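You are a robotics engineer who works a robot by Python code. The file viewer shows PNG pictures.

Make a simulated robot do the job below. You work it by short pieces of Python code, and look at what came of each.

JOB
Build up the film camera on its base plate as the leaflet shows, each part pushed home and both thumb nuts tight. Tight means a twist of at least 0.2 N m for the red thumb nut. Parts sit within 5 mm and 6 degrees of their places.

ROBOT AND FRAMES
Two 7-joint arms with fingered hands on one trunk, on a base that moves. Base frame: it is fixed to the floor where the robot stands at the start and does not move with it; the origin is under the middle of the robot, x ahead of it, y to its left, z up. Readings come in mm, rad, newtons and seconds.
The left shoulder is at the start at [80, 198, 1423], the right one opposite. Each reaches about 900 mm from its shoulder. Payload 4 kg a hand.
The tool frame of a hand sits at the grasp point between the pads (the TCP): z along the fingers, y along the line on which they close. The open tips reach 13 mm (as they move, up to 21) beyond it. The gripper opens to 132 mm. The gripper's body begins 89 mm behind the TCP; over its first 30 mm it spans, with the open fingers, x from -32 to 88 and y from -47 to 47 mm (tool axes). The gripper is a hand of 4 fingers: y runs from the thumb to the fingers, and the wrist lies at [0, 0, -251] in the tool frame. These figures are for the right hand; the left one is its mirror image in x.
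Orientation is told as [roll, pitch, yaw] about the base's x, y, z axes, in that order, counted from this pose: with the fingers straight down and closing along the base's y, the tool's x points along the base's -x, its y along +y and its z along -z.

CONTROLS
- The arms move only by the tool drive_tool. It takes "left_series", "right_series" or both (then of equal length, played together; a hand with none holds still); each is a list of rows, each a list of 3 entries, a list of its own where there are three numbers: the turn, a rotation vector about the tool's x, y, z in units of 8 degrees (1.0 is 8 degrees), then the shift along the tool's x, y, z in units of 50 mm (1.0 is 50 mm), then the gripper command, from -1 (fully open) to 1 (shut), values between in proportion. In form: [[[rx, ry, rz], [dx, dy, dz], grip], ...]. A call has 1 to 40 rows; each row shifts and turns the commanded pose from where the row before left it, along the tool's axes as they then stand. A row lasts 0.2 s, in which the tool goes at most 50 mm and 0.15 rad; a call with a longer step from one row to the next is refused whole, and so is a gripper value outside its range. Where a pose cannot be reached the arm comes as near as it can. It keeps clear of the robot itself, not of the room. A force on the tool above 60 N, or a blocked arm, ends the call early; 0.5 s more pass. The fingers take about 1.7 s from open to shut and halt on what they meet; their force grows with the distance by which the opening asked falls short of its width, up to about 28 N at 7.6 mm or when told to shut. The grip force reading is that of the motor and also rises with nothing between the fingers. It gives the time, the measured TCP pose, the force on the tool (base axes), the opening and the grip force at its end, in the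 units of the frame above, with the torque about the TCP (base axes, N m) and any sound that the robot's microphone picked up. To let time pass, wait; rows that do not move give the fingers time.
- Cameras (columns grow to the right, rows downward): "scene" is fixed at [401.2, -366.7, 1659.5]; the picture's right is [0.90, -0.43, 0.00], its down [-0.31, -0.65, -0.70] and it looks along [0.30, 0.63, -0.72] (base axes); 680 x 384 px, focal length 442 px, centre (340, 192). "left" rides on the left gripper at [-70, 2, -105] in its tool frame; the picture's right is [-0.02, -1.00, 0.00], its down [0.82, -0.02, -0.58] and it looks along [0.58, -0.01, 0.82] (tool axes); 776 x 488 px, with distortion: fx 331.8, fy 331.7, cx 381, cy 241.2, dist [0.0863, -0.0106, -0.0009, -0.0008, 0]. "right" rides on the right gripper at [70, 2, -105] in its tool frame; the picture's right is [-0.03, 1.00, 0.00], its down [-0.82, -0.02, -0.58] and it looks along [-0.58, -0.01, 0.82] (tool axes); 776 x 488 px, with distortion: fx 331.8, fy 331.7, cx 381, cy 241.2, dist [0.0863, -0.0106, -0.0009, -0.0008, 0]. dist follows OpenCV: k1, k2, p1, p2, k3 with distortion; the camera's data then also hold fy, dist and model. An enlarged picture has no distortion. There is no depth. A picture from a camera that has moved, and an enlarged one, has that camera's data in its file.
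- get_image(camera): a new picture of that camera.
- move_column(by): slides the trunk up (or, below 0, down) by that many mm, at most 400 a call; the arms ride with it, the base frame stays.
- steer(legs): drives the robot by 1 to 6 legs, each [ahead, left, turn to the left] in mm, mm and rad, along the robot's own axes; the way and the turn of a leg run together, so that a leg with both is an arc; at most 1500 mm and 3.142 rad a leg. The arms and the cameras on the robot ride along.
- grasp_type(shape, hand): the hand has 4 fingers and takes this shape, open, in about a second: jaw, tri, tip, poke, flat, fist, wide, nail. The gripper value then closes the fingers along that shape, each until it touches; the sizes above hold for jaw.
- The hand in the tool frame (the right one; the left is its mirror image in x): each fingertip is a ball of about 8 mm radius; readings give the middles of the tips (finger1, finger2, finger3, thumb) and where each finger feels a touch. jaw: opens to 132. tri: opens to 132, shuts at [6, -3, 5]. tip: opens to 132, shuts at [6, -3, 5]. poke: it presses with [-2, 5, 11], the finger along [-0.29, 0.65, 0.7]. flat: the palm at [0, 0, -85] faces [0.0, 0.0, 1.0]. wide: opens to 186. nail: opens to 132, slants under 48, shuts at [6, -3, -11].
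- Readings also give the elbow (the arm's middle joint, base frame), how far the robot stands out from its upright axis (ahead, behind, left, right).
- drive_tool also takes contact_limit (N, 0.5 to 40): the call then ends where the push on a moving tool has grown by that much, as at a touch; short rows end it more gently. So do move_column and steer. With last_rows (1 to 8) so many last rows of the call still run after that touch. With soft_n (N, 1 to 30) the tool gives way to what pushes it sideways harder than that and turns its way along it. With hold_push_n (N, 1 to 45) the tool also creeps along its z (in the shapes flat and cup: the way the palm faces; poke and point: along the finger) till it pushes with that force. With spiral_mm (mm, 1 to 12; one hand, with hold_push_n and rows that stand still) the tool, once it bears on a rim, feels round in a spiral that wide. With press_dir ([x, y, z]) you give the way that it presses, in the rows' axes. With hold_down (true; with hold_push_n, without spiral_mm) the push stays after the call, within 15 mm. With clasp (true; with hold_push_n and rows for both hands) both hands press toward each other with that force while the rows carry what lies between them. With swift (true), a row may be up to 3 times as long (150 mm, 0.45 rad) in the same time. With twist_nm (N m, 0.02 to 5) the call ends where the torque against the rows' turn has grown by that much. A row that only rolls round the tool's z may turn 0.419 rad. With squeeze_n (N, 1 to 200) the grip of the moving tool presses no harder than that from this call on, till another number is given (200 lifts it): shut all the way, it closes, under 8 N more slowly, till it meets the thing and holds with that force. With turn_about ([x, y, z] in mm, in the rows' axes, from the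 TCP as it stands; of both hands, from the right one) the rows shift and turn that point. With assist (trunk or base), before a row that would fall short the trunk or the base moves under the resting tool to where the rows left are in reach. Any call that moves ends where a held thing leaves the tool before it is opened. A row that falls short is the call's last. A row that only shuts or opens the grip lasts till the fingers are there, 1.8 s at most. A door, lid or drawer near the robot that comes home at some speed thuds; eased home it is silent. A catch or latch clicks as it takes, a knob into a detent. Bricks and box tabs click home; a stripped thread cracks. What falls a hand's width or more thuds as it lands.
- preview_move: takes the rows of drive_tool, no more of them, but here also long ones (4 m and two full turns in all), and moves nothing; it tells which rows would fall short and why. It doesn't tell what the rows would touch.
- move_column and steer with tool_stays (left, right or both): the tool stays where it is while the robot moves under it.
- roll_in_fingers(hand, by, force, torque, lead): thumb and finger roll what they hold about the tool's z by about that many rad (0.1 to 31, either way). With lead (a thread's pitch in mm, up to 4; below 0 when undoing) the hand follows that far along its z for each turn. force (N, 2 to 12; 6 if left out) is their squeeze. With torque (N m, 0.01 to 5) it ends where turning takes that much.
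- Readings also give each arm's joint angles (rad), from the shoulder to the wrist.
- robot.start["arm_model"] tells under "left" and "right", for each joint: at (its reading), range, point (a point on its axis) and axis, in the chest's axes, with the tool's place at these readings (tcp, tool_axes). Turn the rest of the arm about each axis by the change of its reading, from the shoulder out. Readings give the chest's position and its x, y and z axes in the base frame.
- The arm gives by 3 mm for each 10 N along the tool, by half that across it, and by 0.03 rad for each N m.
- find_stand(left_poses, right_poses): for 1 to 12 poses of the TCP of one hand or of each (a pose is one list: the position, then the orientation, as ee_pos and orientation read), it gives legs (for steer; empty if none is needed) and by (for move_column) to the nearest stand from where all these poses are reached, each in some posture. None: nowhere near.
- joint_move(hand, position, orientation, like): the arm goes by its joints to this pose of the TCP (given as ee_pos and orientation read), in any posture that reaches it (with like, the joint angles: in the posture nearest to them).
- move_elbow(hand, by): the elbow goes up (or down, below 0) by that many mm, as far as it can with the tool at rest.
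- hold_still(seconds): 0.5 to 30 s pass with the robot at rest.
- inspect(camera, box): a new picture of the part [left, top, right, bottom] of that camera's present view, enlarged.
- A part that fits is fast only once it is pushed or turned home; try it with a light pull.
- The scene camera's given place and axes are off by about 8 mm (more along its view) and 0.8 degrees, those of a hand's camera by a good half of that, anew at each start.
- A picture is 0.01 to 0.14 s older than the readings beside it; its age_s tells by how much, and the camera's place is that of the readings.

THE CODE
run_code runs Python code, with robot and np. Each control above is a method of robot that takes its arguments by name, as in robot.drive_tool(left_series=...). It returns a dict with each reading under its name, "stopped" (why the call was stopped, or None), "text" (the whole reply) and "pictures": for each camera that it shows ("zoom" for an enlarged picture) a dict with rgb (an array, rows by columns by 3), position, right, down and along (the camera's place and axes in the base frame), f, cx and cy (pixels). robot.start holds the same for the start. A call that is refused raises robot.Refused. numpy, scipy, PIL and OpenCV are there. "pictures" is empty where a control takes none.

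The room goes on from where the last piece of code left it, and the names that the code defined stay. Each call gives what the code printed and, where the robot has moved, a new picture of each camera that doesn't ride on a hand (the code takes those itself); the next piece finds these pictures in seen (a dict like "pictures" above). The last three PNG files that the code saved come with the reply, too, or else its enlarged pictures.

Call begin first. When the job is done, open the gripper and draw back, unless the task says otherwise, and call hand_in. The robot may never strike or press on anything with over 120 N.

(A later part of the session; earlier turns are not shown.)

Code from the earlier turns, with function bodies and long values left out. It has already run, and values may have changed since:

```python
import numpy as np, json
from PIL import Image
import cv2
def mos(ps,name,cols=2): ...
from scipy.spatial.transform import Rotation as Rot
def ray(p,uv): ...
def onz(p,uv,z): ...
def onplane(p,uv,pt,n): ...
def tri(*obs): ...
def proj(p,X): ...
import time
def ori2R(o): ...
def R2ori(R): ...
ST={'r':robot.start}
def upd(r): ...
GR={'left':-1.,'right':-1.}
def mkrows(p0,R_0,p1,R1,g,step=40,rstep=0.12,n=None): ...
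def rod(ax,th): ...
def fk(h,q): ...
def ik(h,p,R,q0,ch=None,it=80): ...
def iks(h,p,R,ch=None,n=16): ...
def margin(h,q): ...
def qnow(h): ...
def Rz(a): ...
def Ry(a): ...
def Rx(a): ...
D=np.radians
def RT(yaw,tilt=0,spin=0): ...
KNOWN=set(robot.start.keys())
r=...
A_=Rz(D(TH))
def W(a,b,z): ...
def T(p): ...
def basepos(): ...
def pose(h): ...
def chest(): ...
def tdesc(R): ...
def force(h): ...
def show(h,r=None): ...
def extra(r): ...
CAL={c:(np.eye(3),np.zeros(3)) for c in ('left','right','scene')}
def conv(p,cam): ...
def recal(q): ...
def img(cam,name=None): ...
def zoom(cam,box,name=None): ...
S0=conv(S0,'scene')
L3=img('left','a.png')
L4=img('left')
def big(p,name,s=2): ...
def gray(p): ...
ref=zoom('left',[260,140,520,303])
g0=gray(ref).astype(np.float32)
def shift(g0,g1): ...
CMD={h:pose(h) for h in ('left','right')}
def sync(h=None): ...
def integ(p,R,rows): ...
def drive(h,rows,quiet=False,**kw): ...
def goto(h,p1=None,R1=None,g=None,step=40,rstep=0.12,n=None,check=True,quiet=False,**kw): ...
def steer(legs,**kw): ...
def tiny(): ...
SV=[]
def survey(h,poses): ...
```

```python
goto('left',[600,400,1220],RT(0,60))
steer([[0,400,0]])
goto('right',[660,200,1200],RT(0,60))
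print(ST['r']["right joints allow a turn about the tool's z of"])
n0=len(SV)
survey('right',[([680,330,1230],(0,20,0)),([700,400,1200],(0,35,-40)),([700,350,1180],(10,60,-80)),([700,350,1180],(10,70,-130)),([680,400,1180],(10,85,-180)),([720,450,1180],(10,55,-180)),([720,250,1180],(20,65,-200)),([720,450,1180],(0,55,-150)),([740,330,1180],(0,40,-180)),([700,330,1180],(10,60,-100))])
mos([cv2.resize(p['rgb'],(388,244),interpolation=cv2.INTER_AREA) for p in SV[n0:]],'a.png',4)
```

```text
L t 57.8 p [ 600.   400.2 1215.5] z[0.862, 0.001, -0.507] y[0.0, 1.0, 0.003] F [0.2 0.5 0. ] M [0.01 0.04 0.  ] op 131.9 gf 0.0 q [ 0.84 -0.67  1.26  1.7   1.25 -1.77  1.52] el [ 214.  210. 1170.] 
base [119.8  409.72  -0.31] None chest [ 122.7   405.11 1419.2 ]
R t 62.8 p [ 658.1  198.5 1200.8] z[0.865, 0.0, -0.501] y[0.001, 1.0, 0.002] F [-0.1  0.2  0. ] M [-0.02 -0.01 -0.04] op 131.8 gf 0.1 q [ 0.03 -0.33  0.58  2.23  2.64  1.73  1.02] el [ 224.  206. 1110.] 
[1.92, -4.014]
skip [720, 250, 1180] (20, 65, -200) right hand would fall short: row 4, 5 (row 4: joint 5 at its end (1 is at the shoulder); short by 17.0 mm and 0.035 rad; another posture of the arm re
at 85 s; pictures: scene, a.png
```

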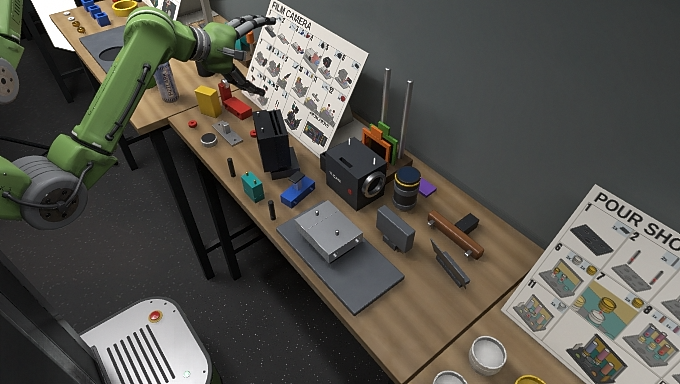

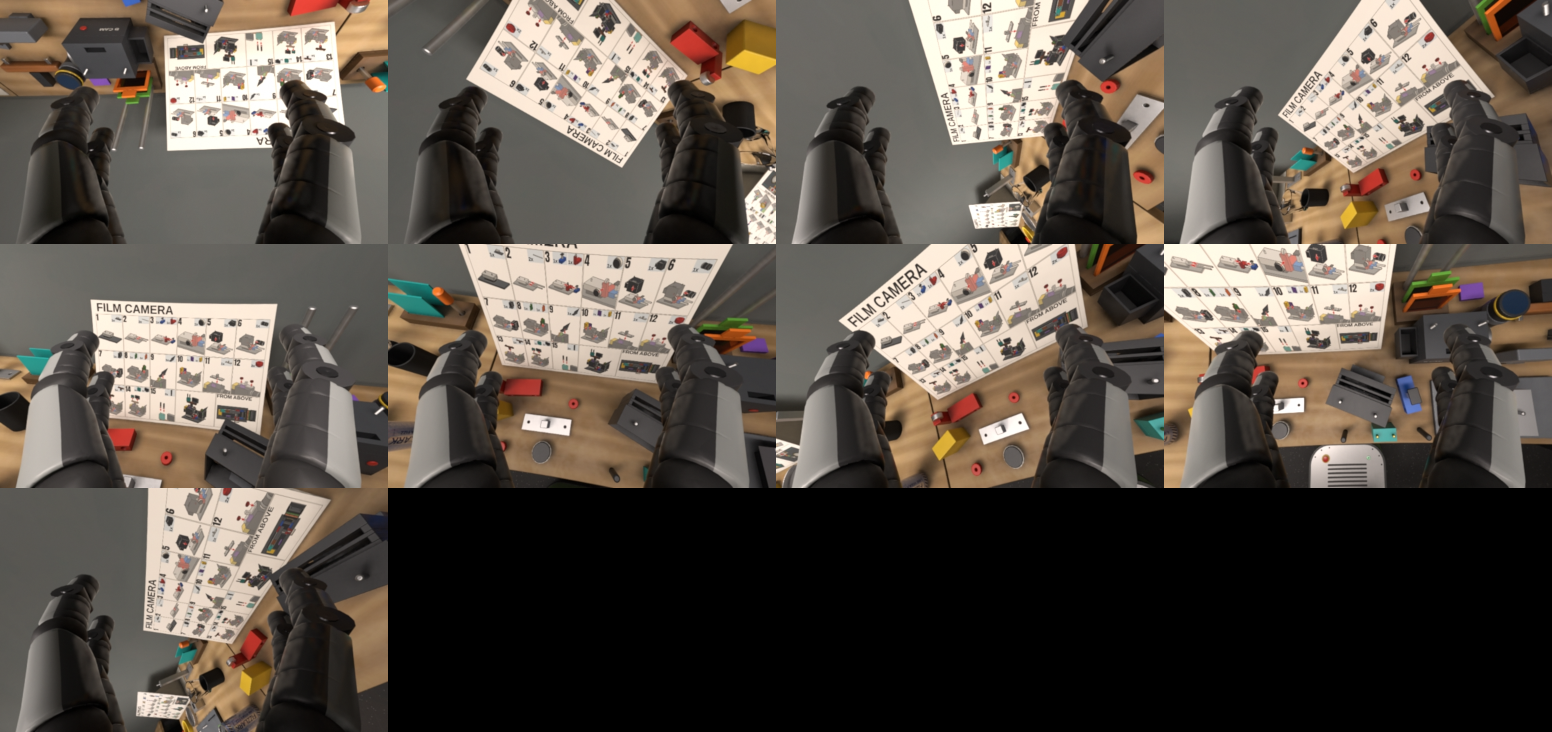

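```python
from scipy.optimize import least_squares
from scipy.sparse import lil_matrix
SZ=[zoom('scene',[235,0,375,160]),zoom('scene',[240,40,380,120])]
sift=cv2.SIFT_create(3000)
def feats(p): return sift.detectAndCompute(gray(p),None)
k0,d0=feats(SV[0]);P=[]
for j in (1,3,5):
    k1,d1=feats(SV[j])
    for m,n_ in cv2.BFMatcher().knnMatch(d0,d1,k=2):
        if m.distance<0.7*n_.distance:
            u=k0[m.queryIdx].pt
            if 225<u[0]<550 and 125<u[1]<350:
                X,e=tri((SV[0],u),(SV[j],k1[m.trainIdx].pt))
                if e[0]<4 and 750<X[0]<1000:P.append(X)
P=np.array(P)
for _ in range(4):
    c=P.mean(0);nrm=np.linalg.svd(P-c)[2][2];d=(P-c)@nrm;P=P[np.abs(d)<2*d.std()]
if nrm[0]>0:nrm=-nrm
print(len(P),c,nrm,d.std())
print([onplane(SV[0],uv,c,nrm) for uv in [(213,119),(560,127),(225,358),(545,358)]])
ex=np.cross([0,0,1],nrm);ex/=np.linalg.norm(ex);ey=np.cross(ex,nrm)
print(ex,ey)
PL=dict(c=c,ex=ex,ey=ey)
RES=0.7;NW,NH=700,520
def plane_pts(uv): 
    uv=np.atleast_2d(uv);return PL['c']+np.outer((uv[:,0]-NW/2)*RES,PL['ex'])+np.outer((uv[:,1]-NH/2)*RES,PL['ey'])
gx,gy=np.meshgrid(np.arange(NW),np.arange(NH));GRID=np.stack([gx.ravel(),gy.ravel()],1)
def rect(p):
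    uv=proj(p,plane_pts(GRID)).astype(np.float32).reshape(NH,NW,2)
    return cv2.remap(p['rgb'],uv[...,0],uv[...,1],cv2.INTER_CUBIC)
mos([cv2.resize(rect(p),(350,260)) for p in (SV[0],SV[4],SV[17],SZ[0])],'a.png',4)
```

```text
708 [ 888.23  478.16 1018.09] [-0.87 -0.01  0.49] 2.1590200637578816
[array([ 949.84,  678.3 , 1130.71]), array([ 952.46,  263.04, 1128.96]), array([804.86, 673.7 , 872.89]), array([809.55, 260.76, 874.84])]
[ 0.01 -1.    0.  ] [-0.49 -0.   -0.87]
at 85 s; pictures: a.png
```

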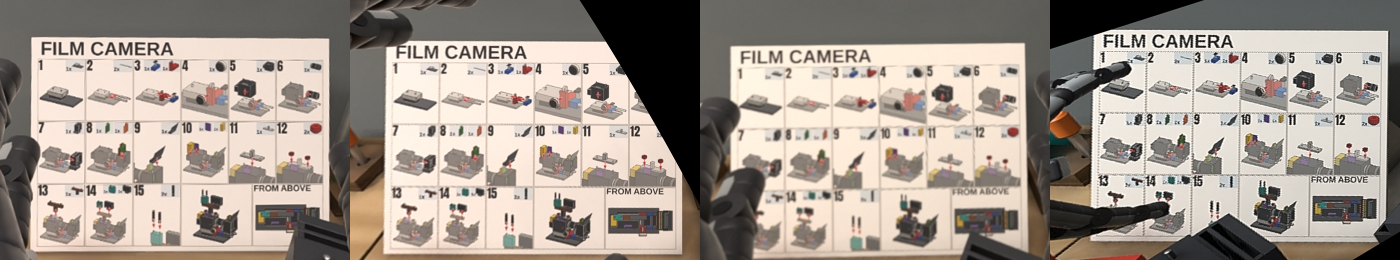

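```python
IM=[p for p in SV]+SZ+[L3,L4]
def rg(p): return cv2.GaussianBlur(cv2.cvtColor(rect(p),cv2.COLOR_RGB2GRAY),(0,0),1.0)
def matches():
    refi=rg(SV[0]);mask=np.zeros_like(refi);mask[95:485,85:635]=255;mask[420:,560:]=0
    cs=cv2.goodFeaturesToTrack(refi,130,0.02,28,mask=mask,blockSize=9)[:,0].round().astype(int)
    obs=[];hw=16;sr=26
    for i,p in enumerate(IM):
        g=cv2.copyMakeBorder(rg(p),60,60,60,60,0);o=[]
        for j,(x,y) in enumerate(cs):
            t=refi[y-hw:y+hw+1,x-hw:x+hw+1]
            m=cv2.matchTemplate(g[60+y-hw-sr:60+y+hw+sr+1,60+x-hw-sr:60+x+hw+sr+1],t,cv2.TM_CCOEFF_NORMED)
            _,mx,_,(u,v)=cv2.minMaxLoc(m)
            if mx<0.88 or min(u,v)<1 or max(u,v)>2*sr-1: continue
            du=0.5*(m[v,u-1]-m[v,u+1])/(m[v,u-1]-2*mx+m[v,u+1]);dv=0.5*(m[v-1,u]-m[v+1,u])/(m[v-1,u]-2*mx+m[v+1,u])
            o.append((j,x+u+du-sr,y+v+dv-sr))
        if len(o)<10: continue
        o=np.array(o);H,inl=cv2.findHomography(cs[o[:,0].astype(int)].astype(float),o[:,1:],cv2.RANSAC,1.2)
        o=o[inl[:,0]>0]
        obs.append((i,o[:,0].astype(int),proj(p,plane_pts(o[:,1:]))))
    return cs,obs
cams=['left','right','scene']
def ba(cs,obs):
    n=len(obs);m=len(cs)
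    def unpack(x): return x[:18].reshape(3,6),x[18:21],x[21:21+6*n].reshape(n,6),x[21+6*n:].reshape(m,2)
    def res(x):
        cal,pl,dp,pt=unpack(x);uv=cs+pt
        X=plane_pts(uv)+np.outer(pl[0]+pl[1]*(uv[:,0]-350)/300+pl[2]*(uv[:,1]-260)/300,np.cross(PL['ex'],PL['ey']))
        out=[]
        for k,(i,js,px) in enumerate(obs):
            p=IM[i];c,R=p['raw'];cc=cal[cams.index(p['cam'])]
            c=c+R@cc[3:];R=R@Rot.from_rotvec(cc[:3]/1000).as_matrix()
            if p['cam']!='scene':
                dR=Rot.from_rotvec(dp[k,:3]/1000).as_matrix();t0=p['tool'][0]
                c=t0+dR@(c-t0)+dp[k,3:];R=dR@R
            q=dict(p);q['position']=c;q['right'],q['down'],q['along']=R.T
            out.append(((proj(q,X[js])-px)/(0.3 if p['f']<400 else 0.7)).ravel())
        out.append((dp/np.array([1.2,1.2,1.2,.6,.6,.6])).ravel())
        out.append((cal/np.array([[6,6,6,4,4,4],[6,6,6,4,4,4],[12,12,12,8,8,10]])).ravel())
        out.append(pt.ravel()/50)
        return np.concatenate(out)
    x0=np.zeros(21+6*n+2*m)
    s=least_squares(res,x0,loss='soft_l1',f_scale=2,x_scale='jac',max_nfev=15)
    cal,pl,dp,pt=unpack(s.x);sd=np.sqrt(np.diag(np.linalg.inv(s.jac.T@s.jac)))
    print('rms',np.sqrt(np.mean(s.fun**2)),'\n',cal,'\n',sd[:18].reshape(3,6),'\n',pl,'\ndp std',dp.std(0))
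    return cal,pl,dp
t0=time.time()
for it in range(2):
    cs,obs=matches();print([(i,len(j)) for i,j,_ in obs])
    cal,pl,dp=ba(cs,obs)
    for k,cn in enumerate(cams): CAL[cn]=(Rot.from_rotvec(cal[k,:3]/1000).as_matrix(),cal[k,3:].copy())
    for p in IM: recal(p)
    n3=np.cross(PL['ex'],PL['ey']);PL['c']=PL['c']+n3*pl[0]
    PL['ex']=PL['ex']+n3*pl[1]/300/RES;PL['ey']=PL['ey']+n3*pl[2]/300/RES
    print(time.time()-t0)
print(dp)
tiny()
```

```text
[(0, 116), (1, 113), (2, 77), (3, 107), (4, 108), (5, 73), (6, 45), (7, 71), (8, 47), (9, 91), (12, 12), (13, 90), (14, 106), (15, 97), (16, 110), (17, 109), (18, 104), (19, 107), (20, 80), (21, 109), (22, 103), (23, 74), (24, 110), (25, 115)]
rms 0.7281644974348548 
 [[ -0.32  -0.24  -2.41  -0.36   0.14   0.69]
 [  1.7   -0.36   5.84   0.12  -0.74  -3.38]
 [ -1.45  -3.35 -10.11  -4.3    2.15   3.15]] 
 [[0.92 0.82 1.12 0.45 0.44 0.68]
 [0.81 0.85 1.26 0.36 0.44 0.73]
 [1.17 1.18 1.19 1.43 1.49 2.26]] 
 [ 0.33  1.23 -0.46] 
dp std [1.9  2.76 4.78 1.05 1.38 1.33]
30.157312631607056
[(0, 117), (1, 114), (2, 78), (3, 108), (4, 109), (5, 72), (6, 43), (7, 70), (8, 44), (9, 90), (12, 12), (13, 89), (14, 107), (15, 97), (16, 112), (17, 110), (18, 105), (19, 108), (20, 78), (21, 108), (22, 103), (23, 72), (24, 111), (25, 116)]
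rms 0.7887818935506892 
 [[ -0.4   -0.24  -3.33  -0.4    0.17   0.92]
 [  1.68  -0.29   5.32   0.15  -0.77  -3.35]
 [ -1.52  -3.38 -10.5   -4.13   2.32   2.37]] 
 [[0.89 0.78 1.09 0.44 0.43 0.67]
 [0.8  0.84 1.2  0.35 0.44 0.72]
 [1.17 1.15 1.17 1.42 1.49 2.24]] 
 [ 0.24  0.56 -0.37] 
dp std [1.82 2.83 4.14 0.94 1.36 1.31]
54.24052309989929
[[ -0.67   0.19   0.56   0.55   0.06  -0.34]
 [ -0.74   1.34   0.57  -0.78   0.15  -0.17]
 [  0.46   0.66   1.86  -0.33   0.9   -0.09]
 [  1.8   -1.67   7.22   0.05   1.46   1.74]
 [  1.92  -3.2    7.41   1.01   2.04   3.18]
 [ -2.71   1.6   -2.05  -0.08  -0.33  -1.92]
 [ -5.81   1.17  -3.26  -0.64  -1.97  -0.92]
 [  1.86   2.35   5.17  -1.86   2.1   -0.26]
 [  0.16   0.33   4.51  -2.67   2.69  -0.39]
 [ -1.7    0.78   2.74  -0.08   2.73  -0.62]
 [  1.49  -0.6    4.3    0.35   1.56   0.86]
 [  1.01   0.67  -3.61  -0.12  -0.49  -0.46]
 [  1.16   0.41  -3.55  -0.09  -0.48  -0.3 ]
 [ -0.14  -0.66  -2.42   0.27  -1.83   0.05]
 [  0.74  -3.47  -3.93   2.02  -0.67   1.3 ]
 [  2.72 -10.62  -5.65   0.31  -1.09   3.08]
 [ -0.7   -6.55  -5.64   1.07  -1.45   2.49]
 [ -1.18  -1.74  -7.84   1.15  -1.57   2.14]
 [  1.36  -1.19  -3.68   1.03  -0.93   1.34]
 [  2.53  -2.14  -5.74   0.62  -0.93   1.02]
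 [ -0.     0.     0.    -0.     0.     0.  ]
 [ -0.     0.     0.     0.    -0.     0.  ]
 [ -0.23   2.18   0.15   0.19   0.09  -1.16]
 [ -1.26   0.16  -0.47   0.43  -0.2   -0.3 ]]
at 85 s; pictures: t.png
```

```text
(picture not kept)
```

```python
def conv(p,cam):
    q=dict(p);q['cam']=cam
    q['raw']=(T(p['position']),A_.T@np.array([p['right'],p['down'],p['along']]).T)
    if cam!='scene': q['tool']=pose(cam);q['q']=qnow(cam);q['chest']=chest();q['base']=basepos()
    return recal(q)
SV0=SV;SV=[SV0[0]]
survey('right',[([700,350,1180],(10,70,-130)),([680,400,1180],(10,85,-180)),([720,450,1180],(10,55,-180)),([720,450,1180],(0,55,-150)),([740,330,1150],(0,40,-180)),([700,330,1180],(10,60,-100)),([700,350,1180],(10,60,-70)),([700,400,1200],(0,35,-40)),([720,450,1180],(0,10,-10)),([720,400,1150],(0,0,0)),([740,350,1150],(0,10,40)),([680,330,1230],(0,20,0)),([700,250,1200],(30,30,0))])
goto('right',[620,100,1200],RT(0,50))
survey('left',[([660,620,1180],(-10,85,0)),([700,560,1180],(0,45,0)),([720,500,1180],(0,60,30)),([720,450,1180],(0,60,60)),([720,450,1180],(0,50,100)),([720,450,1150],(0,20,140)),([720,450,1150],(0,5,180)),([720,450,1180],(0,40,90)),([720,450,1180],(0,60,0)),([700,450,1180],(0,75,-40)),([700,450,1180],(0,60,-70)),([680,560,1180],(-20,70,-20)),([680,600,1180],(0,70,0))])
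for p in SV[1:]:
    t,Rt,_,_=fk(p['cam'],p['q']);c,Rc=p['chest'];print(p['cam'],p['q'],(Rc@t+c-p['tool'][0]).round(1),(Rot.from_matrix(Rc@Rt@p['tool'][1].T).as_rotvec()*1000).round(1))
tiny()
```

```text
R t 115.8 p [ 620.4   97.1 1199.3] z[0.764, 0.002, -0.645] y[-0.0, 1.0, 0.003] F [ 0.8 -0.4 -0.2] M [-0.01 -0.03  0.  ] op 131.8 gf 0.1 q [ 0.44 -0.56  1.08  1.91  2.84  1.96  0.65] el [ 220.  193. 1156.] 
L t 119.2 p [ 662.5  618.7 1181.5] z[0.978, -0.169, -0.119] y[0.169, 0.986, -0.004] F [ 0.9 -0.2 -1. ] M [ 0.    0.01 -0.04] op 131.9 gf 0.2 q [ 0.28 -0.69  0.67  1.98  0.95 -0.78  1.1 ] el [ 132.  582. 1127.] STOP stopped in row 2 (left hand): the arm was blocked (arm near the robot's body); the commanded pose is now the measured one
   extra: {'stops so far': 1, 'stopped in row 2 (left hand)': "the arm was blocked (arm near the robot's body); the commanded pose is now the measured one"}
skip [700, 450, 1180] (0, 75, -40) left hand would fall short: row 7 (row 7: joint 7 at its end (1 is at the shoulder); short by 3.0 mm and 0.087 rad; another posture of the arm reaches
skip [700, 450, 1180] (0, 60, -70) left hand would fall short: row 6, 7, 8, 9, 10, 11 (row 6: joint 7 at its end (1 is at the shoulder); short by 2.0 mm and 0.052 rad; another posture o
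L t 140.5 p [ 688.6  529.4 1174.2] z[0.885, -0.239, -0.399] y[0.151, 0.959, -0.239] F [ 0.1 -0.8  0.2] M [-0.   -0.01  0.  ] op 131.9 gf 0.1 q [-0.04 -0.74  1.12  1.73  0.56 -1.14  1.91] el [ 186.  601. 1148.] STOP stopped in row 4 (left hand): the arm was blocked (arm near the robot's body); the commanded pose is now the measured one
   extra: {'stops so far': 2, 'stopped in row 4 (left hand)': "the arm was blocked (arm near the robot's body); the commanded pose is now the measured one"}
right [-0.37 -0.55  0.91  1.75  2.62  1.06 -0.77] [-2.  -1.1  2.1] [ 0.7 -1.1 -0.3]
right [-0.57 -0.58  0.8   1.72  2.21  0.7  -1.05] [-1.7 -1.5  0.4] [-1.6 -0.1  0.7]
right [-0.59 -0.28  1.16  1.29  2.35  1.5  -1.65] [-1.  -0.6  1.7] [-0.3 -3.7 -1. ]
right [-0.66 -0.17  1.07  1.28  2.12  1.62 -0.99] [-1.1 -0.4  2.5] [ 2.4 -2.1  0.5]
right [-0.32 -0.23  1.24  1.16  2.38  1.8  -1.87] [ 0.2 -0.5 -0.2] [ 0.2 -2.5  0.2]
right [-0.29 -0.48  0.97  1.75  2.64  1.41 -0.48] [-2.6 -2.1 -0.1] [ 1.6 -0.7  1.9]
right [-0.35 -0.41  0.92  1.75  2.57  1.45  0.08] [-0.7 -0.5  0.8] [ 0.7 -0.9  0.4]
right [-0.5  -0.02  1.14  1.25  2.05  2.26  0.41] [-0.7 -1.4  2.1] [0.4 0.5 1.1]
right [-0.47  0.54  0.9   0.7   1.97  2.63  0.73] [-0.9 -0.7  0.8] [ 1.6 -1.9  2.3]
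right [-0.36  0.56  0.93  0.51  2.04  2.65  0.82] [-1.7 -1.7  1.8] [ 0.2 -1.9  0.2]
right [-0.28  0.41  0.87  0.87  2.02  2.61  1.46] [ 1.1 -1.4 -0.2] [ 0.8 -0.9 -1.5]
right [-0.3  -0.02  1.5   0.86  1.92  2.65  0.7 ] [-2.2  0.3  1.1] [ 1.  -2.8 -1.2]
right [ 0.06 -0.14  1.34  1.14  2.52  2.4   0.24] [ 0.2 -2.1  1.6] [-0.6 -2.7 -3.2]
left [ 0.3  -0.67  0.63  2.    1.02 -0.76  1.02] [-0.7 -1.5 -1. ] [0.2 0.8 0.3]
left [ 0.28 -0.69  0.67  1.98  0.95 -0.79  1.1 ] [-1.3 -0.6  1.9] [ 0.3 -1.3  0.5]
left [-0.32 -0.45  1.03  1.64  0.1  -1.43  1.74] [-2.7  0.4  0.6] [ 1.  -1.1  1.8]
left [-0.46 -0.38  1.02  1.56  0.   -1.47  1.34] [-1.7 -0.6 -0.5] [ 2.2 -2.2 -1.6]
left [-0.43 -0.3   1.12  1.44  0.2  -1.73  0.69] [-1.   0.3 -0.1] [0.4 1.  0.3]
left [-0.33  0.08  1.2   0.89  0.75 -2.34  0.28] [-0.9 -0.4  1.3] [ 0.1 -3.3  1.3]
left [-0.29  0.37  1.12  0.57  1.05 -2.62 -0.21] [-2.4 -1.1 -0.2] [ 2.7  0.9 -0.9]
left [-0.4  -0.25  1.33  1.16  0.36 -1.91  0.93] [-1.1  0.   1.9] [ 1.3 -2.7 -2.4]
left [-0.46 -0.5   1.22  1.42 -0.05 -1.38  2.39] [-2.  -1.1  0.7] [ 1.3 -1.1 -3.3]
left [-0.04 -0.74  1.12  1.73  0.56 -1.14  1.91] [-2.   0.2  2.5] [-0.3 -3.3  0.1]
left [ 0.   -0.79  1.06  1.82  0.27 -1.02  1.85] [-2.2  0.8  0.1] [0.8 3.1 0.5]
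at 143 s; pictures: scene, t.png
```

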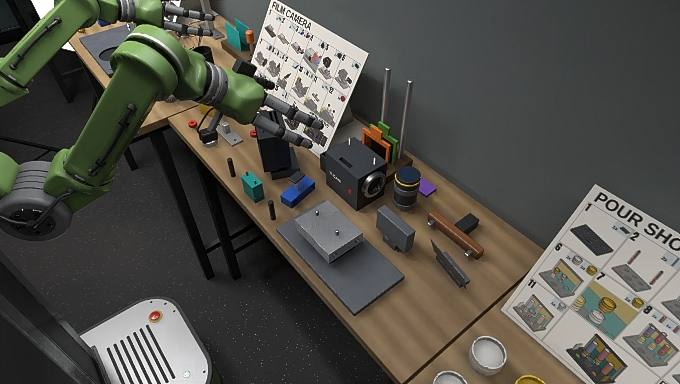

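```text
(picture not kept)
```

```python
IM=SV+SZ
cs,obs=matches();print([(i,len(j)) for i,j,_ in obs])
for p in IM:
    if 'q' in p:
        t,Rt,pts,axs=fk(p['cam'],p['q']);c,Rc=p['chest'];p['jp']=pts@Rc.T+c;p['ja']=axs@Rc.T
def ba2(cs,obs,sj=5,si=1e-3,sb=1e-3):
    n=len(obs);m=len(cs)
    def unpack(x): return x[:18].reshape(3,6),x[18:21],x[21:35].reshape(2,7),x[35:41].reshape(2,3),x[41:41+6*n].reshape(n,6),x[41+6*n:].reshape(m,2)
    def res(x):
        cal,pl,dq,di,dp,pt=unpack(x);uv=cs+pt
        X=plane_pts(uv)+np.outer(pl[0]+pl[1]*(uv[:,0]-350)/300+pl[2]*(uv[:,1]-260)/300,np.cross(PL['ex'],PL['ey']))
        out=[];w=[]
        for k,(i,js,px) in enumerate(obs):
            p=IM[i];c,R=p['raw'];ci=cams.index(p['cam']);cc=cal[ci]
            c=c+R@cc[3:];R=R@rodv(cc[:3]/1000)
            q=dict(p)
            if ci<2:
                t0=p['tool'][0];om=dp[k,:3]/1000;v=dp[k,3:]
                if 'q' in p:
                    om=om+dq[ci]@p['ja']/1000;v=v+dq[ci]@np.cross(p['ja'],t0-p['jp'])/1000
                dR=rodv(om);c=t0+dR@(c-t0)+v;R=dR@R
                q['f']=p['f']+di[ci,0];q['fy']=p['fy']+di[ci,0];q['cx']=p['cx']+di[ci,1];q['cy']=p['cy']+di[ci,2]
            q['position']=c;q['right'],q['down'],q['along']=R.T
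            out.append(((proj(q,X[js])-px)/(0.3 if p['f']<400 else 0.7)).ravel())
            w.append(1 if 'q' in p else 5)
        out.append((dp/np.array([1.2,1.2,1.2,.6,.6,.6])/np.array(w)[:,None]).ravel())
        out.append((cal/np.array([[6,6,6,4,4,4],[6,6,6,4,4,4],[12,12,12,8,8,10]])).ravel())
        out.append(pt.ravel()/50);out.append(dq.ravel()/sj);out.append(di.ravel()/si)
        return np.concatenate(out)
    x=np.zeros(41+6*n+2*m)
    for it in range(3):
        r0=res(x)
        if it<2: J=np.stack([(res(x+1e-3*e)-r0)/1e-3 for e in np.eye(len(x))],1)
        w=np.ones(len(r0)) if it==0 else 1/np.sqrt(1+(r0/2)**2)
        H=(J*w[:,None]).T@J;x=x-np.linalg.solve(H,J.T@(w*r0))
    r0=res(x);cal,pl,dq,di,dp,pt=unpack(x)
    print('cost',np.sum(r0**2),len(r0),'\n',cal,'\ndq',dq,'\ndi',di.ravel(),'\n',pl,'\ndp std',dp[1:-2].std(0))
    return cal,pl,dq,dp
def rodv(v):
    a=np.linalg.norm(v);return np.eye(3) if a<1e-12 else rod(v/a,a)
o1=ba2(cs,obs,1e-3);o2=ba2(cs,obs,10);o3=ba2(cs,obs,10,3)
print(o2[3])
tiny()
```

```text
[(0, 116), (1, 113), (2, 108), (3, 104), (4, 107), (5, 69), (6, 108), (7, 89), (8, 105), (9, 108), (10, 80), (11, 58), (12, 91), (13, 105), (14, 103), (15, 106), (16, 102), (17, 97), (18, 83), (19, 103), (20, 101), (21, 86), (22, 103), (23, 100), (24, 100), (25, 101), (26, 73)]
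cost 590.8004916873332 5670 
 [[-6.57  2.78 -7.25 -4.62  0.46  1.9 ]
 [ 3.67  0.41  7.46  0.81 -2.22 -3.26]
 [-3.16 -6.71 -9.04  1.29  5.76 -6.7 ]] 
dq [[-0.  0.  0.  0.  0.  0.  0.]
 [-0. -0. -0. -0.  0.  0.  0.]] 
di [ 0. -0. -0.  0. -0. -0.] 
 [ 4.33 -0.06 -1.42] 
dp std [0.81 0.73 0.73 0.56 0.55 0.47]
cost 580.8986225091435 5670 
 [[-6.99  1.01 -4.6  -4.35  0.55  2.48]
 [ 3.61  2.76  3.99  0.54 -2.21 -3.06]
 [-3.52 -5.35 -9.43  0.19  4.38 -6.14]] 
dq [[-0.19  1.3   1.52 -1.56  1.07  0.28  3.18]
 [-0.51  1.2   1.56 -2.39 -1.9   0.46  4.14]] 
di [ 0. -0. -0.  0. -0. -0.] 
 [ 4.25 -0.3  -1.27] 
dp std [0.79 0.73 0.68 0.53 0.49 0.46]
cost 550.1505710179446 5670 
 [[-6.53  1.01 -4.96 -4.68  0.38  2.56]
 [ 3.99  2.52  3.84  0.28 -2.38 -2.92]
 [-4.28 -6.11 -9.08  0.98  3.57 -5.23]] 
dq [[-0.53  1.36  1.3  -1.86  1.08  0.51  3.27]
 [-0.19  1.42  0.84 -2.46 -1.57  0.08  4.23]] 
di [ 0.31 -0.34 -0.3   0.04 -0.37 -0.26] 
 [ 4.34 -0.29 -1.54] 
dp std [0.8  0.7  0.57 0.52 0.51 0.47]
[[-3.65 -2.22 -0.05  0.28 -0.98  0.43]
 [-1.25 -0.63  0.15  0.29 -0.92 -0.34]
 [-0.66  1.54  1.21 -0.49  0.48 -0.88]
 [-0.55  0.33 -0.87  0.05  0.09  0.03]
 [-0.38 -0.03  0.47 -0.8   0.09  0.64]
 [ 0.43 -1.05 -1.54  0.2  -0.04 -0.38]
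 [ 1.29 -0.85 -0.33  0.49 -0.09  0.4 ]
 [-0.91 -0.05  1.19 -0.08  0.08  0.65]
 [-0.02 -0.3  -0.26  0.14 -0.2  -0.14]
 [-0.97  1.42 -0.45  0.08 -0.39 -0.54]
 [ 1.85  0.58  0.38 -1.03  0.48  0.5 ]
 [ 0.86  0.1   0.16  0.69  0.82 -0.36]
 [ 0.56 -1.16 -0.97  1.   -0.93  0.17]
 [-0.05 -0.51 -0.29 -0.75  0.73  0.06]
 [ 0.35 -1.4   0.2   0.37  0.18  0.25]
 [-0.04  0.74 -0.17 -0.41  0.19 -0.59]
 [ 1.12  0.95  1.08 -0.54  0.55  0.61]
 [-0.42  0.28 -0.11 -0.53  0.47  0.02]
 [ 0.36 -0.22 -0.66  0.64 -0.3   0.38]
 [ 0.92 -0.14 -0.25 -0.37  0.66 -0.08]
 [-0.56  0.71  0.18  0.11 -0.17 -0.06]
 [-1.2  -0.12  0.97  0.95 -0.57 -0.91]
 [ 0.05  0.08  0.14 -0.01 -0.34  0.77]
 [ 0.02  0.   -0.49  0.19 -0.67 -0.21]
 [-0.49 -0.18 -0.43 -0.15 -0.29 -0.01]
 [ 0.    0.    0.    0.    0.    0.  ]
 [ 0.    0.    0.    0.    0.    0.  ]]
at 143 s; pictures: t.png
```

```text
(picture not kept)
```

```python
IM=SV0+SV[1:]+SZ
for i,p in enumerate(IM): p['stand']=0 if i<13 else 1
cs,obs=matches()
def ba3(cs,obs):
    n=len(obs);m=len(cs)
    def unpack(x): return x[:18].reshape(3,6),x[18:21],x[21:27],x[27:27+6*n].reshape(n,6),x[27+6*n:].reshape(m,2)
    def res(x):
        cal,pl,ds,dp,pt=unpack(x);uv=cs+pt
        X=plane_pts(uv)+np.outer(pl[0]+pl[1]*(uv[:,0]-350)/300+pl[2]*(uv[:,1]-260)/300,np.cross(PL['ex'],PL['ey']))
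        out=[]
        for k,(i,js,px) in enumerate(obs):
            p=IM[i];c,R=p['raw'];ci=cams.index(p['cam']);cc=cal[ci]
            c=c+R@cc[3:];R=R@rodv(cc[:3]/1000)
            q=dict(p)
            if ci<2:
                t0=p['tool'][0];dR=rodv(dp[k,:3]/1000);c=t0+dR@(c-t0)+dp[k,3:];R=dR@R
                if p['stand']==0:
                    t0=np.array([700,300,1000.]);dR=rodv(ds[:3]/1000);c=t0+dR@(c-t0)+ds[3:];R=dR@R
            q['position']=c;q['right'],q['down'],q['along']=R.T
            out.append(((proj(q,X[js])-px)/(0.25 if p['f']<400 else 0.6)).ravel())
        out.append((dp/np.array([1,1,1,.6,.6,.6])).ravel())
        out.append((cal/np.array([[6,6,6,4,4,4],[6,6,6,4,4,4],[12,12,12,8,8,10]])).ravel())
        out.append(pt.ravel()/50);out.append(ds/20)
        return np.concatenate(out)
    x=np.zeros(27+6*n+2*m)
    for it in range(3):
        r0=res(x)
        if it<2: J=np.stack([(res(x+1e-3*e)-r0)/1e-3 for e in np.eye(len(x))],1)
        w=np.ones(len(r0)) if it==0 else 1/np.sqrt(1+(r0/2)**2)
        H=(J*w[:,None]).T@J;x=x-np.linalg.solve(H,J.T@(w*r0))
    r0=res(x);cal,pl,ds,dp,pt=unpack(x);sd=np.sqrt(np.diag(np.linalg.inv(H)))
    print('cost',np.sum(r0**2),len(r0),'\n',cal,'\n',sd[:18].reshape(3,6),'\nds',ds,sd[21:27],'\n',pl,'\ndp std',dp[:-2].std(0))
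    return cal,pl,ds,dp,pt
cal,pl,ds,dp,pt=ba3(cs,obs)
print(np.abs(dp).max(1))
tiny()
```

```text
cost 1383.3388823681817 9060 
 [[-6.57  2.73 -7.06 -4.51  0.46  2.29]
 [ 3.56  0.28  7.61  0.84 -2.48 -2.83]
 [-2.89 -6.91 -8.91  1.28  5.73 -5.18]] 
 [[0.38 0.36 0.57 0.21 0.22 0.38]
 [0.3  0.34 0.58 0.16 0.2  0.39]
 [0.79 0.75 0.75 0.93 0.99 1.33]] 
ds [ 0.07 -0.67  0.16  0.21 -0.03  0.04] [0.47 0.56 0.48 0.28 0.28 0.27] 
 [ 4.25 -0.03 -1.42] 
dp std [0.82 0.58 0.65 0.58 0.5  0.48]
[0.6  1.14 1.22 0.86 0.39 0.94 0.9  0.55 0.81 1.37 0.46 1.05 0.77 1.39 0.86 0.78 0.86 0.59 0.65 2.41 1.33 1.47 0.77 1.17 1.33 1.28 1.2  0.41 1.43 1.84 1.
 1.   0.87 1.83 0.52 0.97 0.69 0.81 0.81 0.79 1.18 0.76 0.9  0.57 0.   0.  ]
at 143 s; pictures: t.png
```

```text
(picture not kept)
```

```python
for k,cn in enumerate(cams): CAL[cn]=(rodv(cal[k,:3]/1000),cal[k,3:].copy())
for p in IM+[S0]: recal(p)
def ortho(p,a0,a1,b0,b1,z,res=0.5):
    aa,bb=np.meshgrid(np.arange(a1,a0,-res),np.arange(b1,b0,-res),indexing='ij')
    uv=proj(p,np.stack([aa.ravel(),bb.ravel(),np.full(aa.size,z)],1)).astype(np.float32).reshape(*aa.shape,2)
    return cv2.remap(p['rgb'],uv[...,0],uv[...,1],cv2.INTER_CUBIC)
def hp(im): 
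    g=cv2.cvtColor(im,cv2.COLOR_RGB2GRAY).astype(np.float32);return cv2.GaussianBlur(g,(0,0),1.5)-cv2.GaussianBlur(g,(0,0),8)
for (i,j,box) in [(10,12,(600,760,-260,-170)),(11,12,(600,760,-260,-170)),(2,3,(580,620,430,520)),(1,2,(740,790,400,470))]:
    sc=[]
    zs=np.arange(855,885,0.5)
    for z in zs:
        a=hp(ortho(SV0[i],*box,z,1));b=hp(ortho(SV0[j],*box,z,1));sc.append((a*b).sum()/np.sqrt((a*a).sum()*(b*b).sum()))
    print(zs[np.argmax(sc)],max(sc))
def gridim(im,a1,b1,res,step=50):
    im=im.copy();H,Wd=im.shape[:2]
    for a in np.arange(np.floor(a1/step)*step,a1-H*res,-step):
        y=int(round((a1-a)/res));cv2.line(im,(0,y),(Wd,y),(0,255,255),1);cv2.putText(im,'%d'%a,(2,y-2),0,0.4,(255,255,0),1)
    for b in np.arange(np.floor(b1/step)*step,b1-Wd*res,-step):
        x=int(round((b1-b)/res));cv2.line(im,(x,0),(x,H),(0,255,255),1);cv2.putText(im,'%d'%b,(x+2,12),0,0.4,(255,255,0),1)
    return im
o=np.hstack([ortho(SV0[2],550,1050,420,720,868,0.8),ortho(SV0[7],550,1050,180,420,868,0.8),ortho(SV0[10],550,1050,-300,180,868,0.8)])
Image.fromarray(gridim(o,1050,720,0.8)).save('a.png')
```

```text
884.5 0.047929645
884.5 0.023175083
879.0 0.27493697
871.0 0.9700033
at 143 s; pictures: a.png
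```

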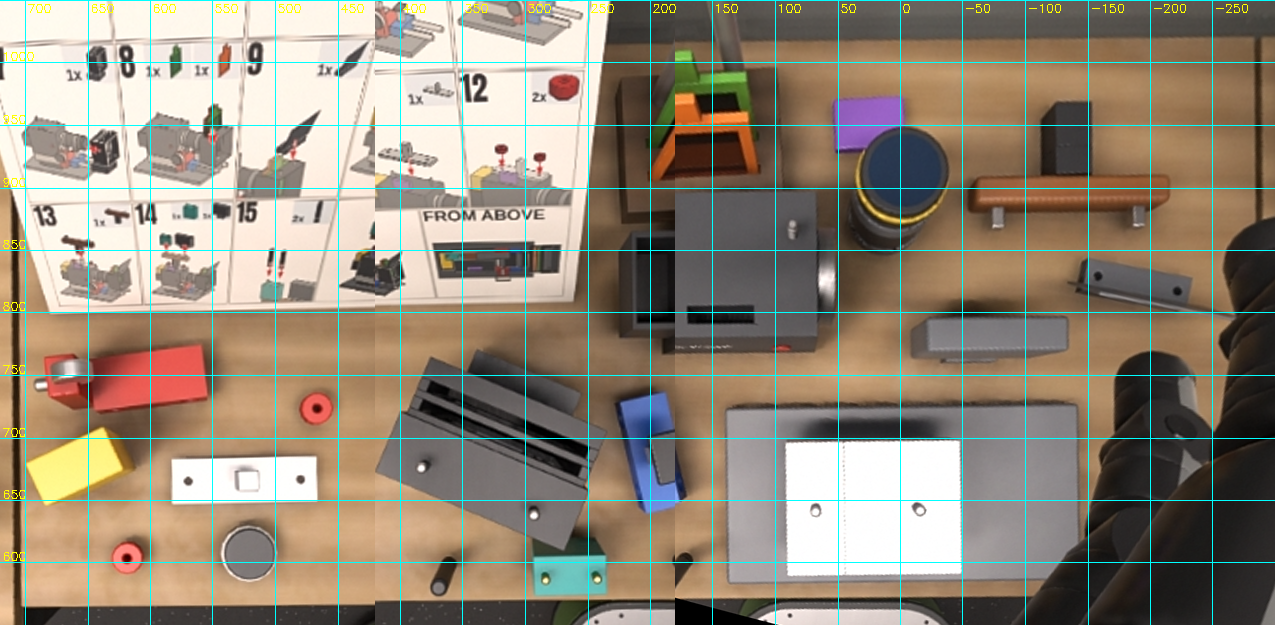

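```python
def RZX(z,x):
    z=np.array(z,float);z/=np.linalg.norm(z);x=np.array(x,float);x=x-z*(x@z);x/=np.linalg.norm(x);return np.stack([x,np.cross(z,x),z],1)
def g_of(w,full=132.): return float(np.clip(1-2*w/full,-1,1))
def grip(h,g,quiet=False,**kw):
    return drive(h,[[[0,0,0],[0,0,0],float(g)]],quiet=quiet,**kw)
def shape(h,s):
    r=upd(robot.grasp_type(shape=s,hand=h));GR[h]=-1.;return r
def zat(cam,X,half,name=None,p=None):
    p=p or img(cam);uv=proj(p,X)[0];d=np.dot(np.array(X)-p['position'],p['along'])
    H,Wd=p['rgb'].shape[:2];hw=max(half*p['f']/d,Wd/12);hh=hw*H/Wd
    u=np.clip(uv[0],hw,Wd-hw);v=np.clip(uv[1],hh,H-hh)
    return zoom(cam,[u-hw,v-hh,u+hw,v+hh],name)
goto('left',[660,640,1230],RT(0,55))
P0=np.array([690,30,1200.]);v=P0-S0['position']
goto('right',P0,RZX([0.8,-0.62,0],v))
ps=[]
for w in (90,45,15):
    r=grip('right',g_of(w));print(r['right_fingertips']);ps.append(zat('scene',P0-pose('right')[1][:,2]*55,170))
shape('right','tip');r=grip('right',g_of(25));print(r['right_fingertips']);ps.append(zat('scene',P0-pose('right')[1][:,2]*55,170))
mos(ps,'a.png')
```

```text
L t 144.0 p [ 671.3  620.9 1207.6] z[0.883, -0.004, -0.469] y[0.002, 1.0, -0.005] F [-0.7  0.8  0. ] M [ 0.01  0.01 -0.01] op 131.9 gf 0.0 q [ 0.08 -0.72  1.17  1.85  0.49 -1.44  1.92] el [ 195.  601. 1150.] STOP stopped in row 3 (left hand): the arm was blocked (arm near the robot's body); the commanded pose is now the measured one
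   extra: {'stops so far': 3, 'stopped in row 3 (left hand)': "the arm was blocked (arm near the robot's body); the commanded pose is now the measured one"}
Traceback (most recent call last):
  File "code23", line 16, in <module>
    goto('right',P0,RZX([0.8,-0.62,0],v))
    ~~~~^^^^^^^^^^^^^^^^^^^^^^^^^^^^^^^^^
  File "code15", line 27, in goto
    raise RuntimeError(pv['text'].split('\n')[0])
RuntimeError: right hand would fall short: row 4, 5, 6, 7 (row 4: joint 4, 5 at its end (1 is at the shoulder); short by 4.0 mm and 0.052 rad; another posture of the arm reaches the last pose; with assist the robot looks for a place from which the rows are in reach)
at 144 s; pictures: scene
```

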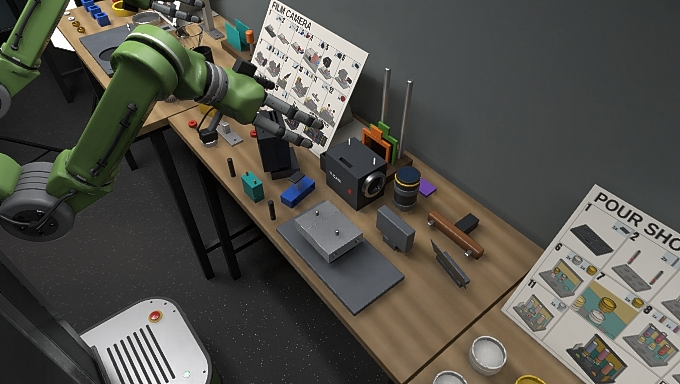

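```python
goto('left',[740,640,1210],RT(0,50))
P0=np.array([760,60,1210.]);v=P0-S0['position']
goto('right',P0,RZX([0.8,-0.3,-0.4],v))
ps=[]
for w in (90,45,15):
    r=grip('right',g_of(w));print(r['right_fingertips']);ps.append(zat('scene',P0-pose('right')[1][:,2]*55,170))
shape('right','tip');r=grip('right',g_of(25));print(r['right_fingertips']);ps.append(zat('scene',P0-pose('right')[1][:,2]*55,170))
mos(ps,'a.png')
```

```text
L t 145.5 p [ 746.1  640.4 1207.5] z[0.765, -0.003, -0.644] y[0.002, 1.0, -0.002] F [-0.9  0.3 -0.3] M [0. 0. 0.] op 131.9 gf 0.0 q [ 0.12 -0.36  1.32  1.34  0.61 -1.72  2.01] el [ 301.  614. 1193.] 
   extra: {'stops so far': 3}
R t 149.0 p [ 760.5   59.7 1208.7] z[0.846, -0.315, -0.431] y[0.513, 0.256, 0.819] F [-0.4  0.6  0.4] M [ 0.01 -0.    0.  ] op 131.8 gf 0.0 q [ 0.19 -0.17  0.85  1.65  2.57  1.43  2.42] el [ 303.  184. 1134.] 
   extra: {'stops so far': 3}
R t 150.5 p [ 760.    59.6 1208.9] z[0.847, -0.313, -0.429] y[0.511, 0.259, 0.82] F [-0.2 -0.1  0.2] M [ 0.    0.02 -0.02] op 88.3 gf 0.1 q [ 0.19 -0.17  0.85  1.65  2.57  1.43  2.42] el [ 303.  184. 1134.] 
   extra: {'left_mean force': [-0.03, 0.04, -0.13], 'right_mean force': [-0.08, -0.05, -0.18], 'stops so far': 3}
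[[18.5, 53.2, 5.3], [-18.3, 51.8, 5.4], [-18.3, -52.2, 4.8], [18.0, -52.7, 5.0]]
R t 152.2 p [ 760.    59.6 1208.9] z[0.847, -0.313, -0.429] y[0.511, 0.259, 0.82] F [-0.5 -0.1  0.4] M [-0.01  0.01  0.  ] op 43.6 gf 0.1 q [ 0.19 -0.17  0.85  1.65  2.57  1.43  2.42] el [ 303.  184. 1134.] 
   extra: {'left_mean force': [0.03, 0.11, 0.11], 'right_mean force': [0.04, -0.09, 0.12], 'stops so far': 3}
[[18.4, 28.8, 4.8], [-18.4, 29.1, 4.7], [-18.5, -29.0, 5.3], [18.8, -29.9, 5.0]]
R t 153.4 p [ 760.    59.6 1208.9] z[0.847, -0.313, -0.429] y[0.511, 0.259, 0.82] F [-0.1  0.2  1.1] M [-0.02 -0.01  0.01] op 13.1 gf 0.1 q [ 0.19 -0.17  0.85  1.65  2.57  1.43  2.42] el [ 303.  184. 1134.] 
   extra: {'left_mean force': [0.04, 0.3, -0.25], 'right_mean force': [0.07, 0.43, 0.09], 'stops so far': 3}
[[18.6, 13.8, 5.0], [-17.9, 13.9, 5.0], [-17.0, -14.4, 4.9], [18.3, -15.5, 4.7]]
R t 156.8 p [ 760.    59.6 1208.9] z[0.847, -0.313, -0.429] y[0.511, 0.259, 0.82] F [-0.2 -0.7  0.6] M [ 0.    0.01 -0.02] op 25.4 gf 0.2 q [ 0.19 -0.17  0.85  1.65  2.57  1.43  2.42] el [ 303.  184. 1134.] 
   extra: {'left_mean force': [-0.02, 0.03, 0.04], 'right_mean force': [0.09, -0.05, 0.05], 'stops so far': 3}
[[17.6, 19.9, 5.2], [-18.4, 19.3, 4.8], [-18.3, -18.9, 4.3], [18.0, -20.6, 5.6]]
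at 157 s; pictures: scene, a.png
```

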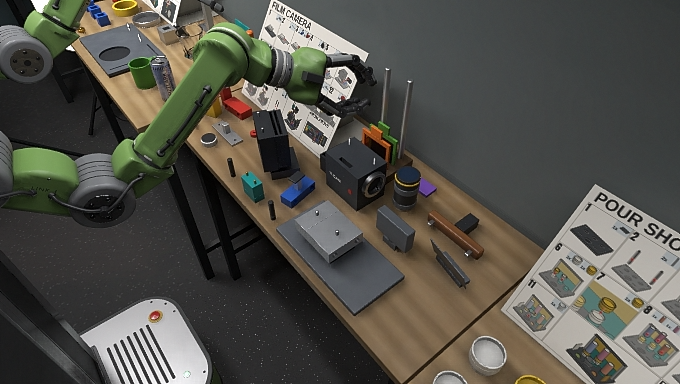

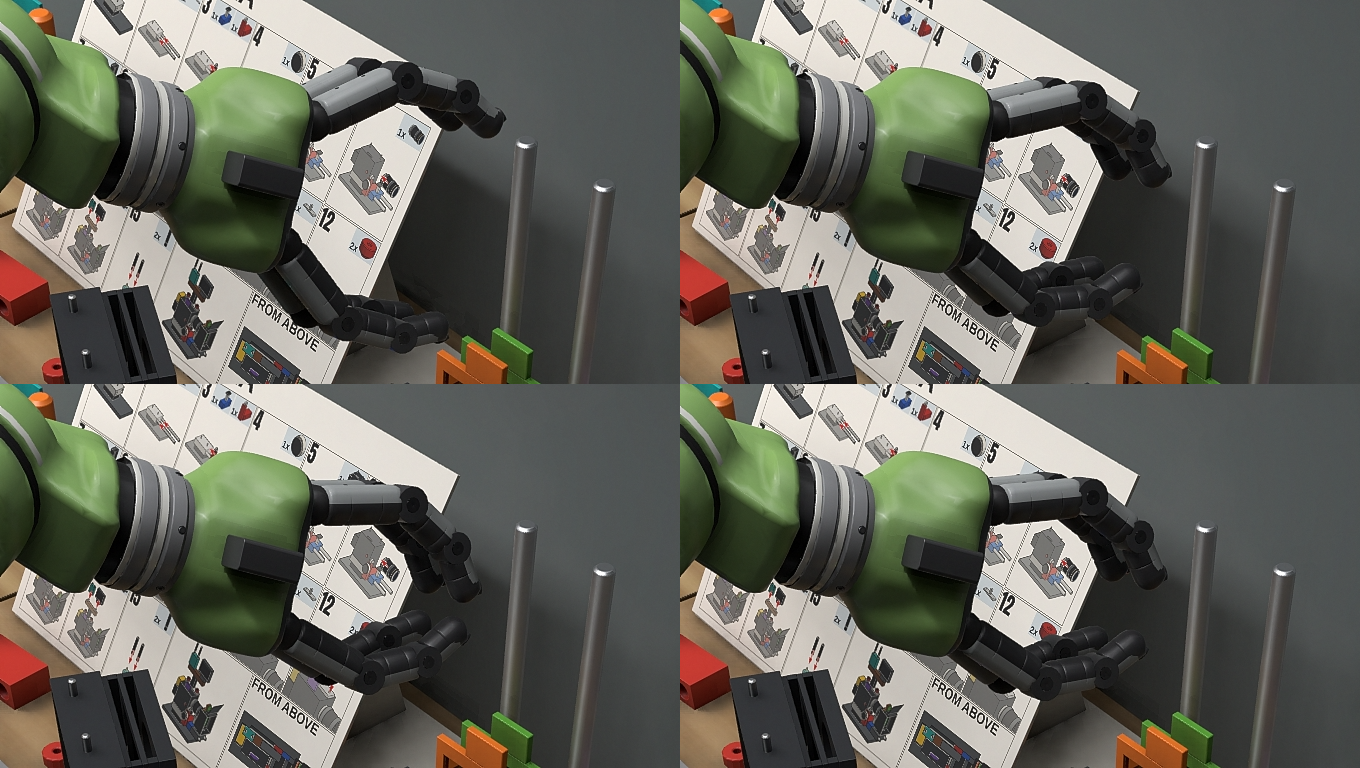

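```python
def extra(r):
    e={k:v for k,v in r.items() if k not in KNOWN and 'joints allow' not in k and k!='stops so far' and 'mean force' not in k and not k.startswith('stopped in')}
    if e: print('   extra:',e)
def stand(a,b,**kw):
    x=basepos();d=Rz(-D(x[2]))@np.array([a-x[0],b-x[1],0]);return steer([[float(d[0]),float(d[1]),float(-D(x[2]))]],**kw)
shape('right','jaw')
goto('right',[740,130,1210],RT(0,45,0))
stand(200,180)
goto('right',[780,0,1200],RT(0,45,-90))
goto('right',[800,120,1180],RT(0,70,-170))
RA=img('right');Z1=zat('right',[960,160,1000],230,'a.png',RA)
ZS1=zat('scene',[970,160,1010],190,'b.png')
ZS2=zat('scene',[645,0,915],130,'c.png')
```

```text
R t 160.6 p [ 741.   130.4 1208.4] z[0.702, -0.001, -0.712] y[0.0, 1.0, -0.001] F [-0.3  0.4 -0.8] M [-0.03  0.02 -0.01] op 131.8 gf 0.1 q [ 0.21 -0.15  1.16  1.39  2.63  1.99  0.77] el [ 332.  176. 1188.] 
base [206.3  176.54   0.32] None chest [ 209.28  173.56 1413.  ]
R t 166.4 p [ 780.3    2.2 1201.2] z[0.708, -0.007, -0.707] y[-0.707, -0.003, -0.708] F [ 1.1 -0.5  0.8] M [-0.01 -0.01  0.02] op 131.8 gf 0.1 q [-0.07 -0.48  1.34  1.5   2.47  1.9  -0.56] el [ 360.  -17. 1188.] 
R t 169.5 p [ 799.1  122.5 1179.8] z[0.941, -0.009, -0.339] y[-0.066, -0.985, -0.158] F [-0.6 -0.7  0.3] M [-0.01  0.03  0.01] op 131.8 gf 0.0 q [-0.48 -0.59  1.12  1.52  2.26  1.11 -1.16] el [ 304.  -13. 1160.]
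at 169 s; pictures: scene, a.png, b.png, c.png
```

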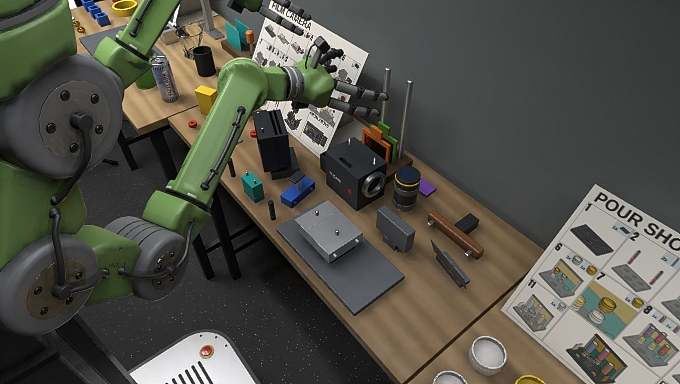

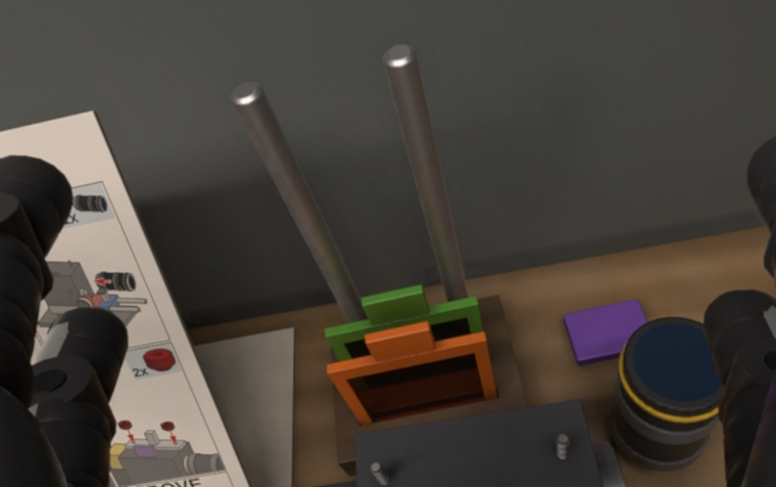

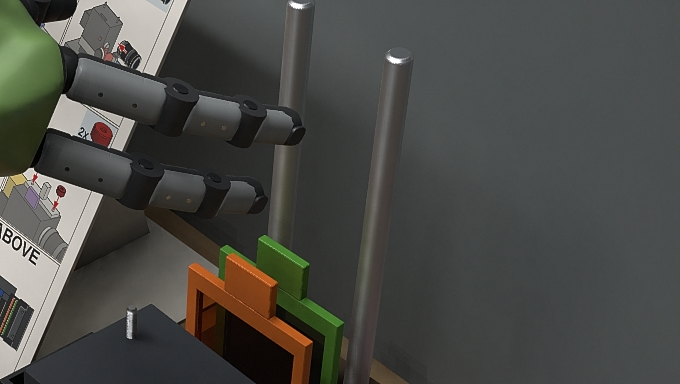

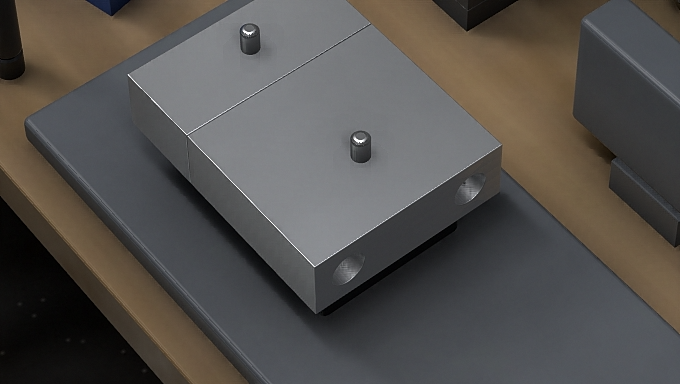

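```python
print('rodL top',tri((Z1,(246,93)),(ZS1,(300,1))))
print('rodR top',tri((Z1,(399,54)),(ZS1,(398,55))))
print('green tab L',tri((Z1,(363,297)),(ZS1,(258,241))),'R',tri((Z1,(424,290)),(ZS1,(302,270))))
print('orange tab L',tri((Z1,(366,337)),(ZS1,(226,258))),'R',tri((Z1,(430,328)),(ZS1,(271,288))))
print('orange corner L',tri((Z1,(328,369)),(ZS1,(189,268))),'R',tri((Z1,(486,340)),(ZS1,(304,346))))
print('stud',tri((Z1,(563,439)),(ZS1,(132,308))))
print('leaflet',onplane(Z1,(93,112),PL['c'],np.cross(PL['ex'],PL['ey'])))
goto('right',[720,-50,1180],RT(0,40,-110))
goto('right',[650,-150,1060],RT(90,10,0))
RB=img('right');Z2=zat('right',[645,-20,930],90,'a.png',RB)
Image.fromarray(RB['rgb']).save('b.png')
```

```text
rodL top (array([ 961.21,  196.  , 1117.03]), [0.29, 0.29])
rodR top (array([ 964.48,  126.02, 1117.62]), [0.49, 0.49])
green tab L (array([928.89, 177.26, 987.98]), [3.01, 3.01]) R (array([927.43, 141.21, 989.13]), [1.47, 1.47])
orange tab L (array([903.37, 176.53, 987.66]), [1.99, 1.99]) R (array([902.85, 140.13, 988.77]), [0.89, 0.89])
orange corner L (array([901.93, 205.92, 962.8 ]), [1.38, 1.38]) R (array([903.04, 111.47, 966.12]), [0.6, 0.6])
stud (array([ 785.21,   96.17, 1070.65]), [16.61, 16.61])
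leaflet [ 955.4   261.15 1128.18]
R t 172.0 p [ 720.9  -48.6 1179.9] z[0.646, 0.002, -0.763] y[-0.717, -0.34, -0.608] F [0.2 0.3 0.4] M [-0.01 -0.02 -0.04] op 131.8 gf 0.1 q [ 0.11 -0.73  1.42  1.62  2.56  1.97 -1.07] el [ 310.  -24. 1192.] 
R t 174.3 p [ 649.5 -149.2 1061.1] z[0.004, 0.171, -0.985] y[-1.0, -0.0, -0.004] F [ 0.4  0.  -0.8] M [-0.03 -0.   -0.02] op 131.8 gf 0.0 q [ 0.45 -0.41  1.57  0.79  2.18  2.69 -1.51] el [ 381.  -64. 1233.]
at 174 s; pictures: scene, a.png, b.png
```

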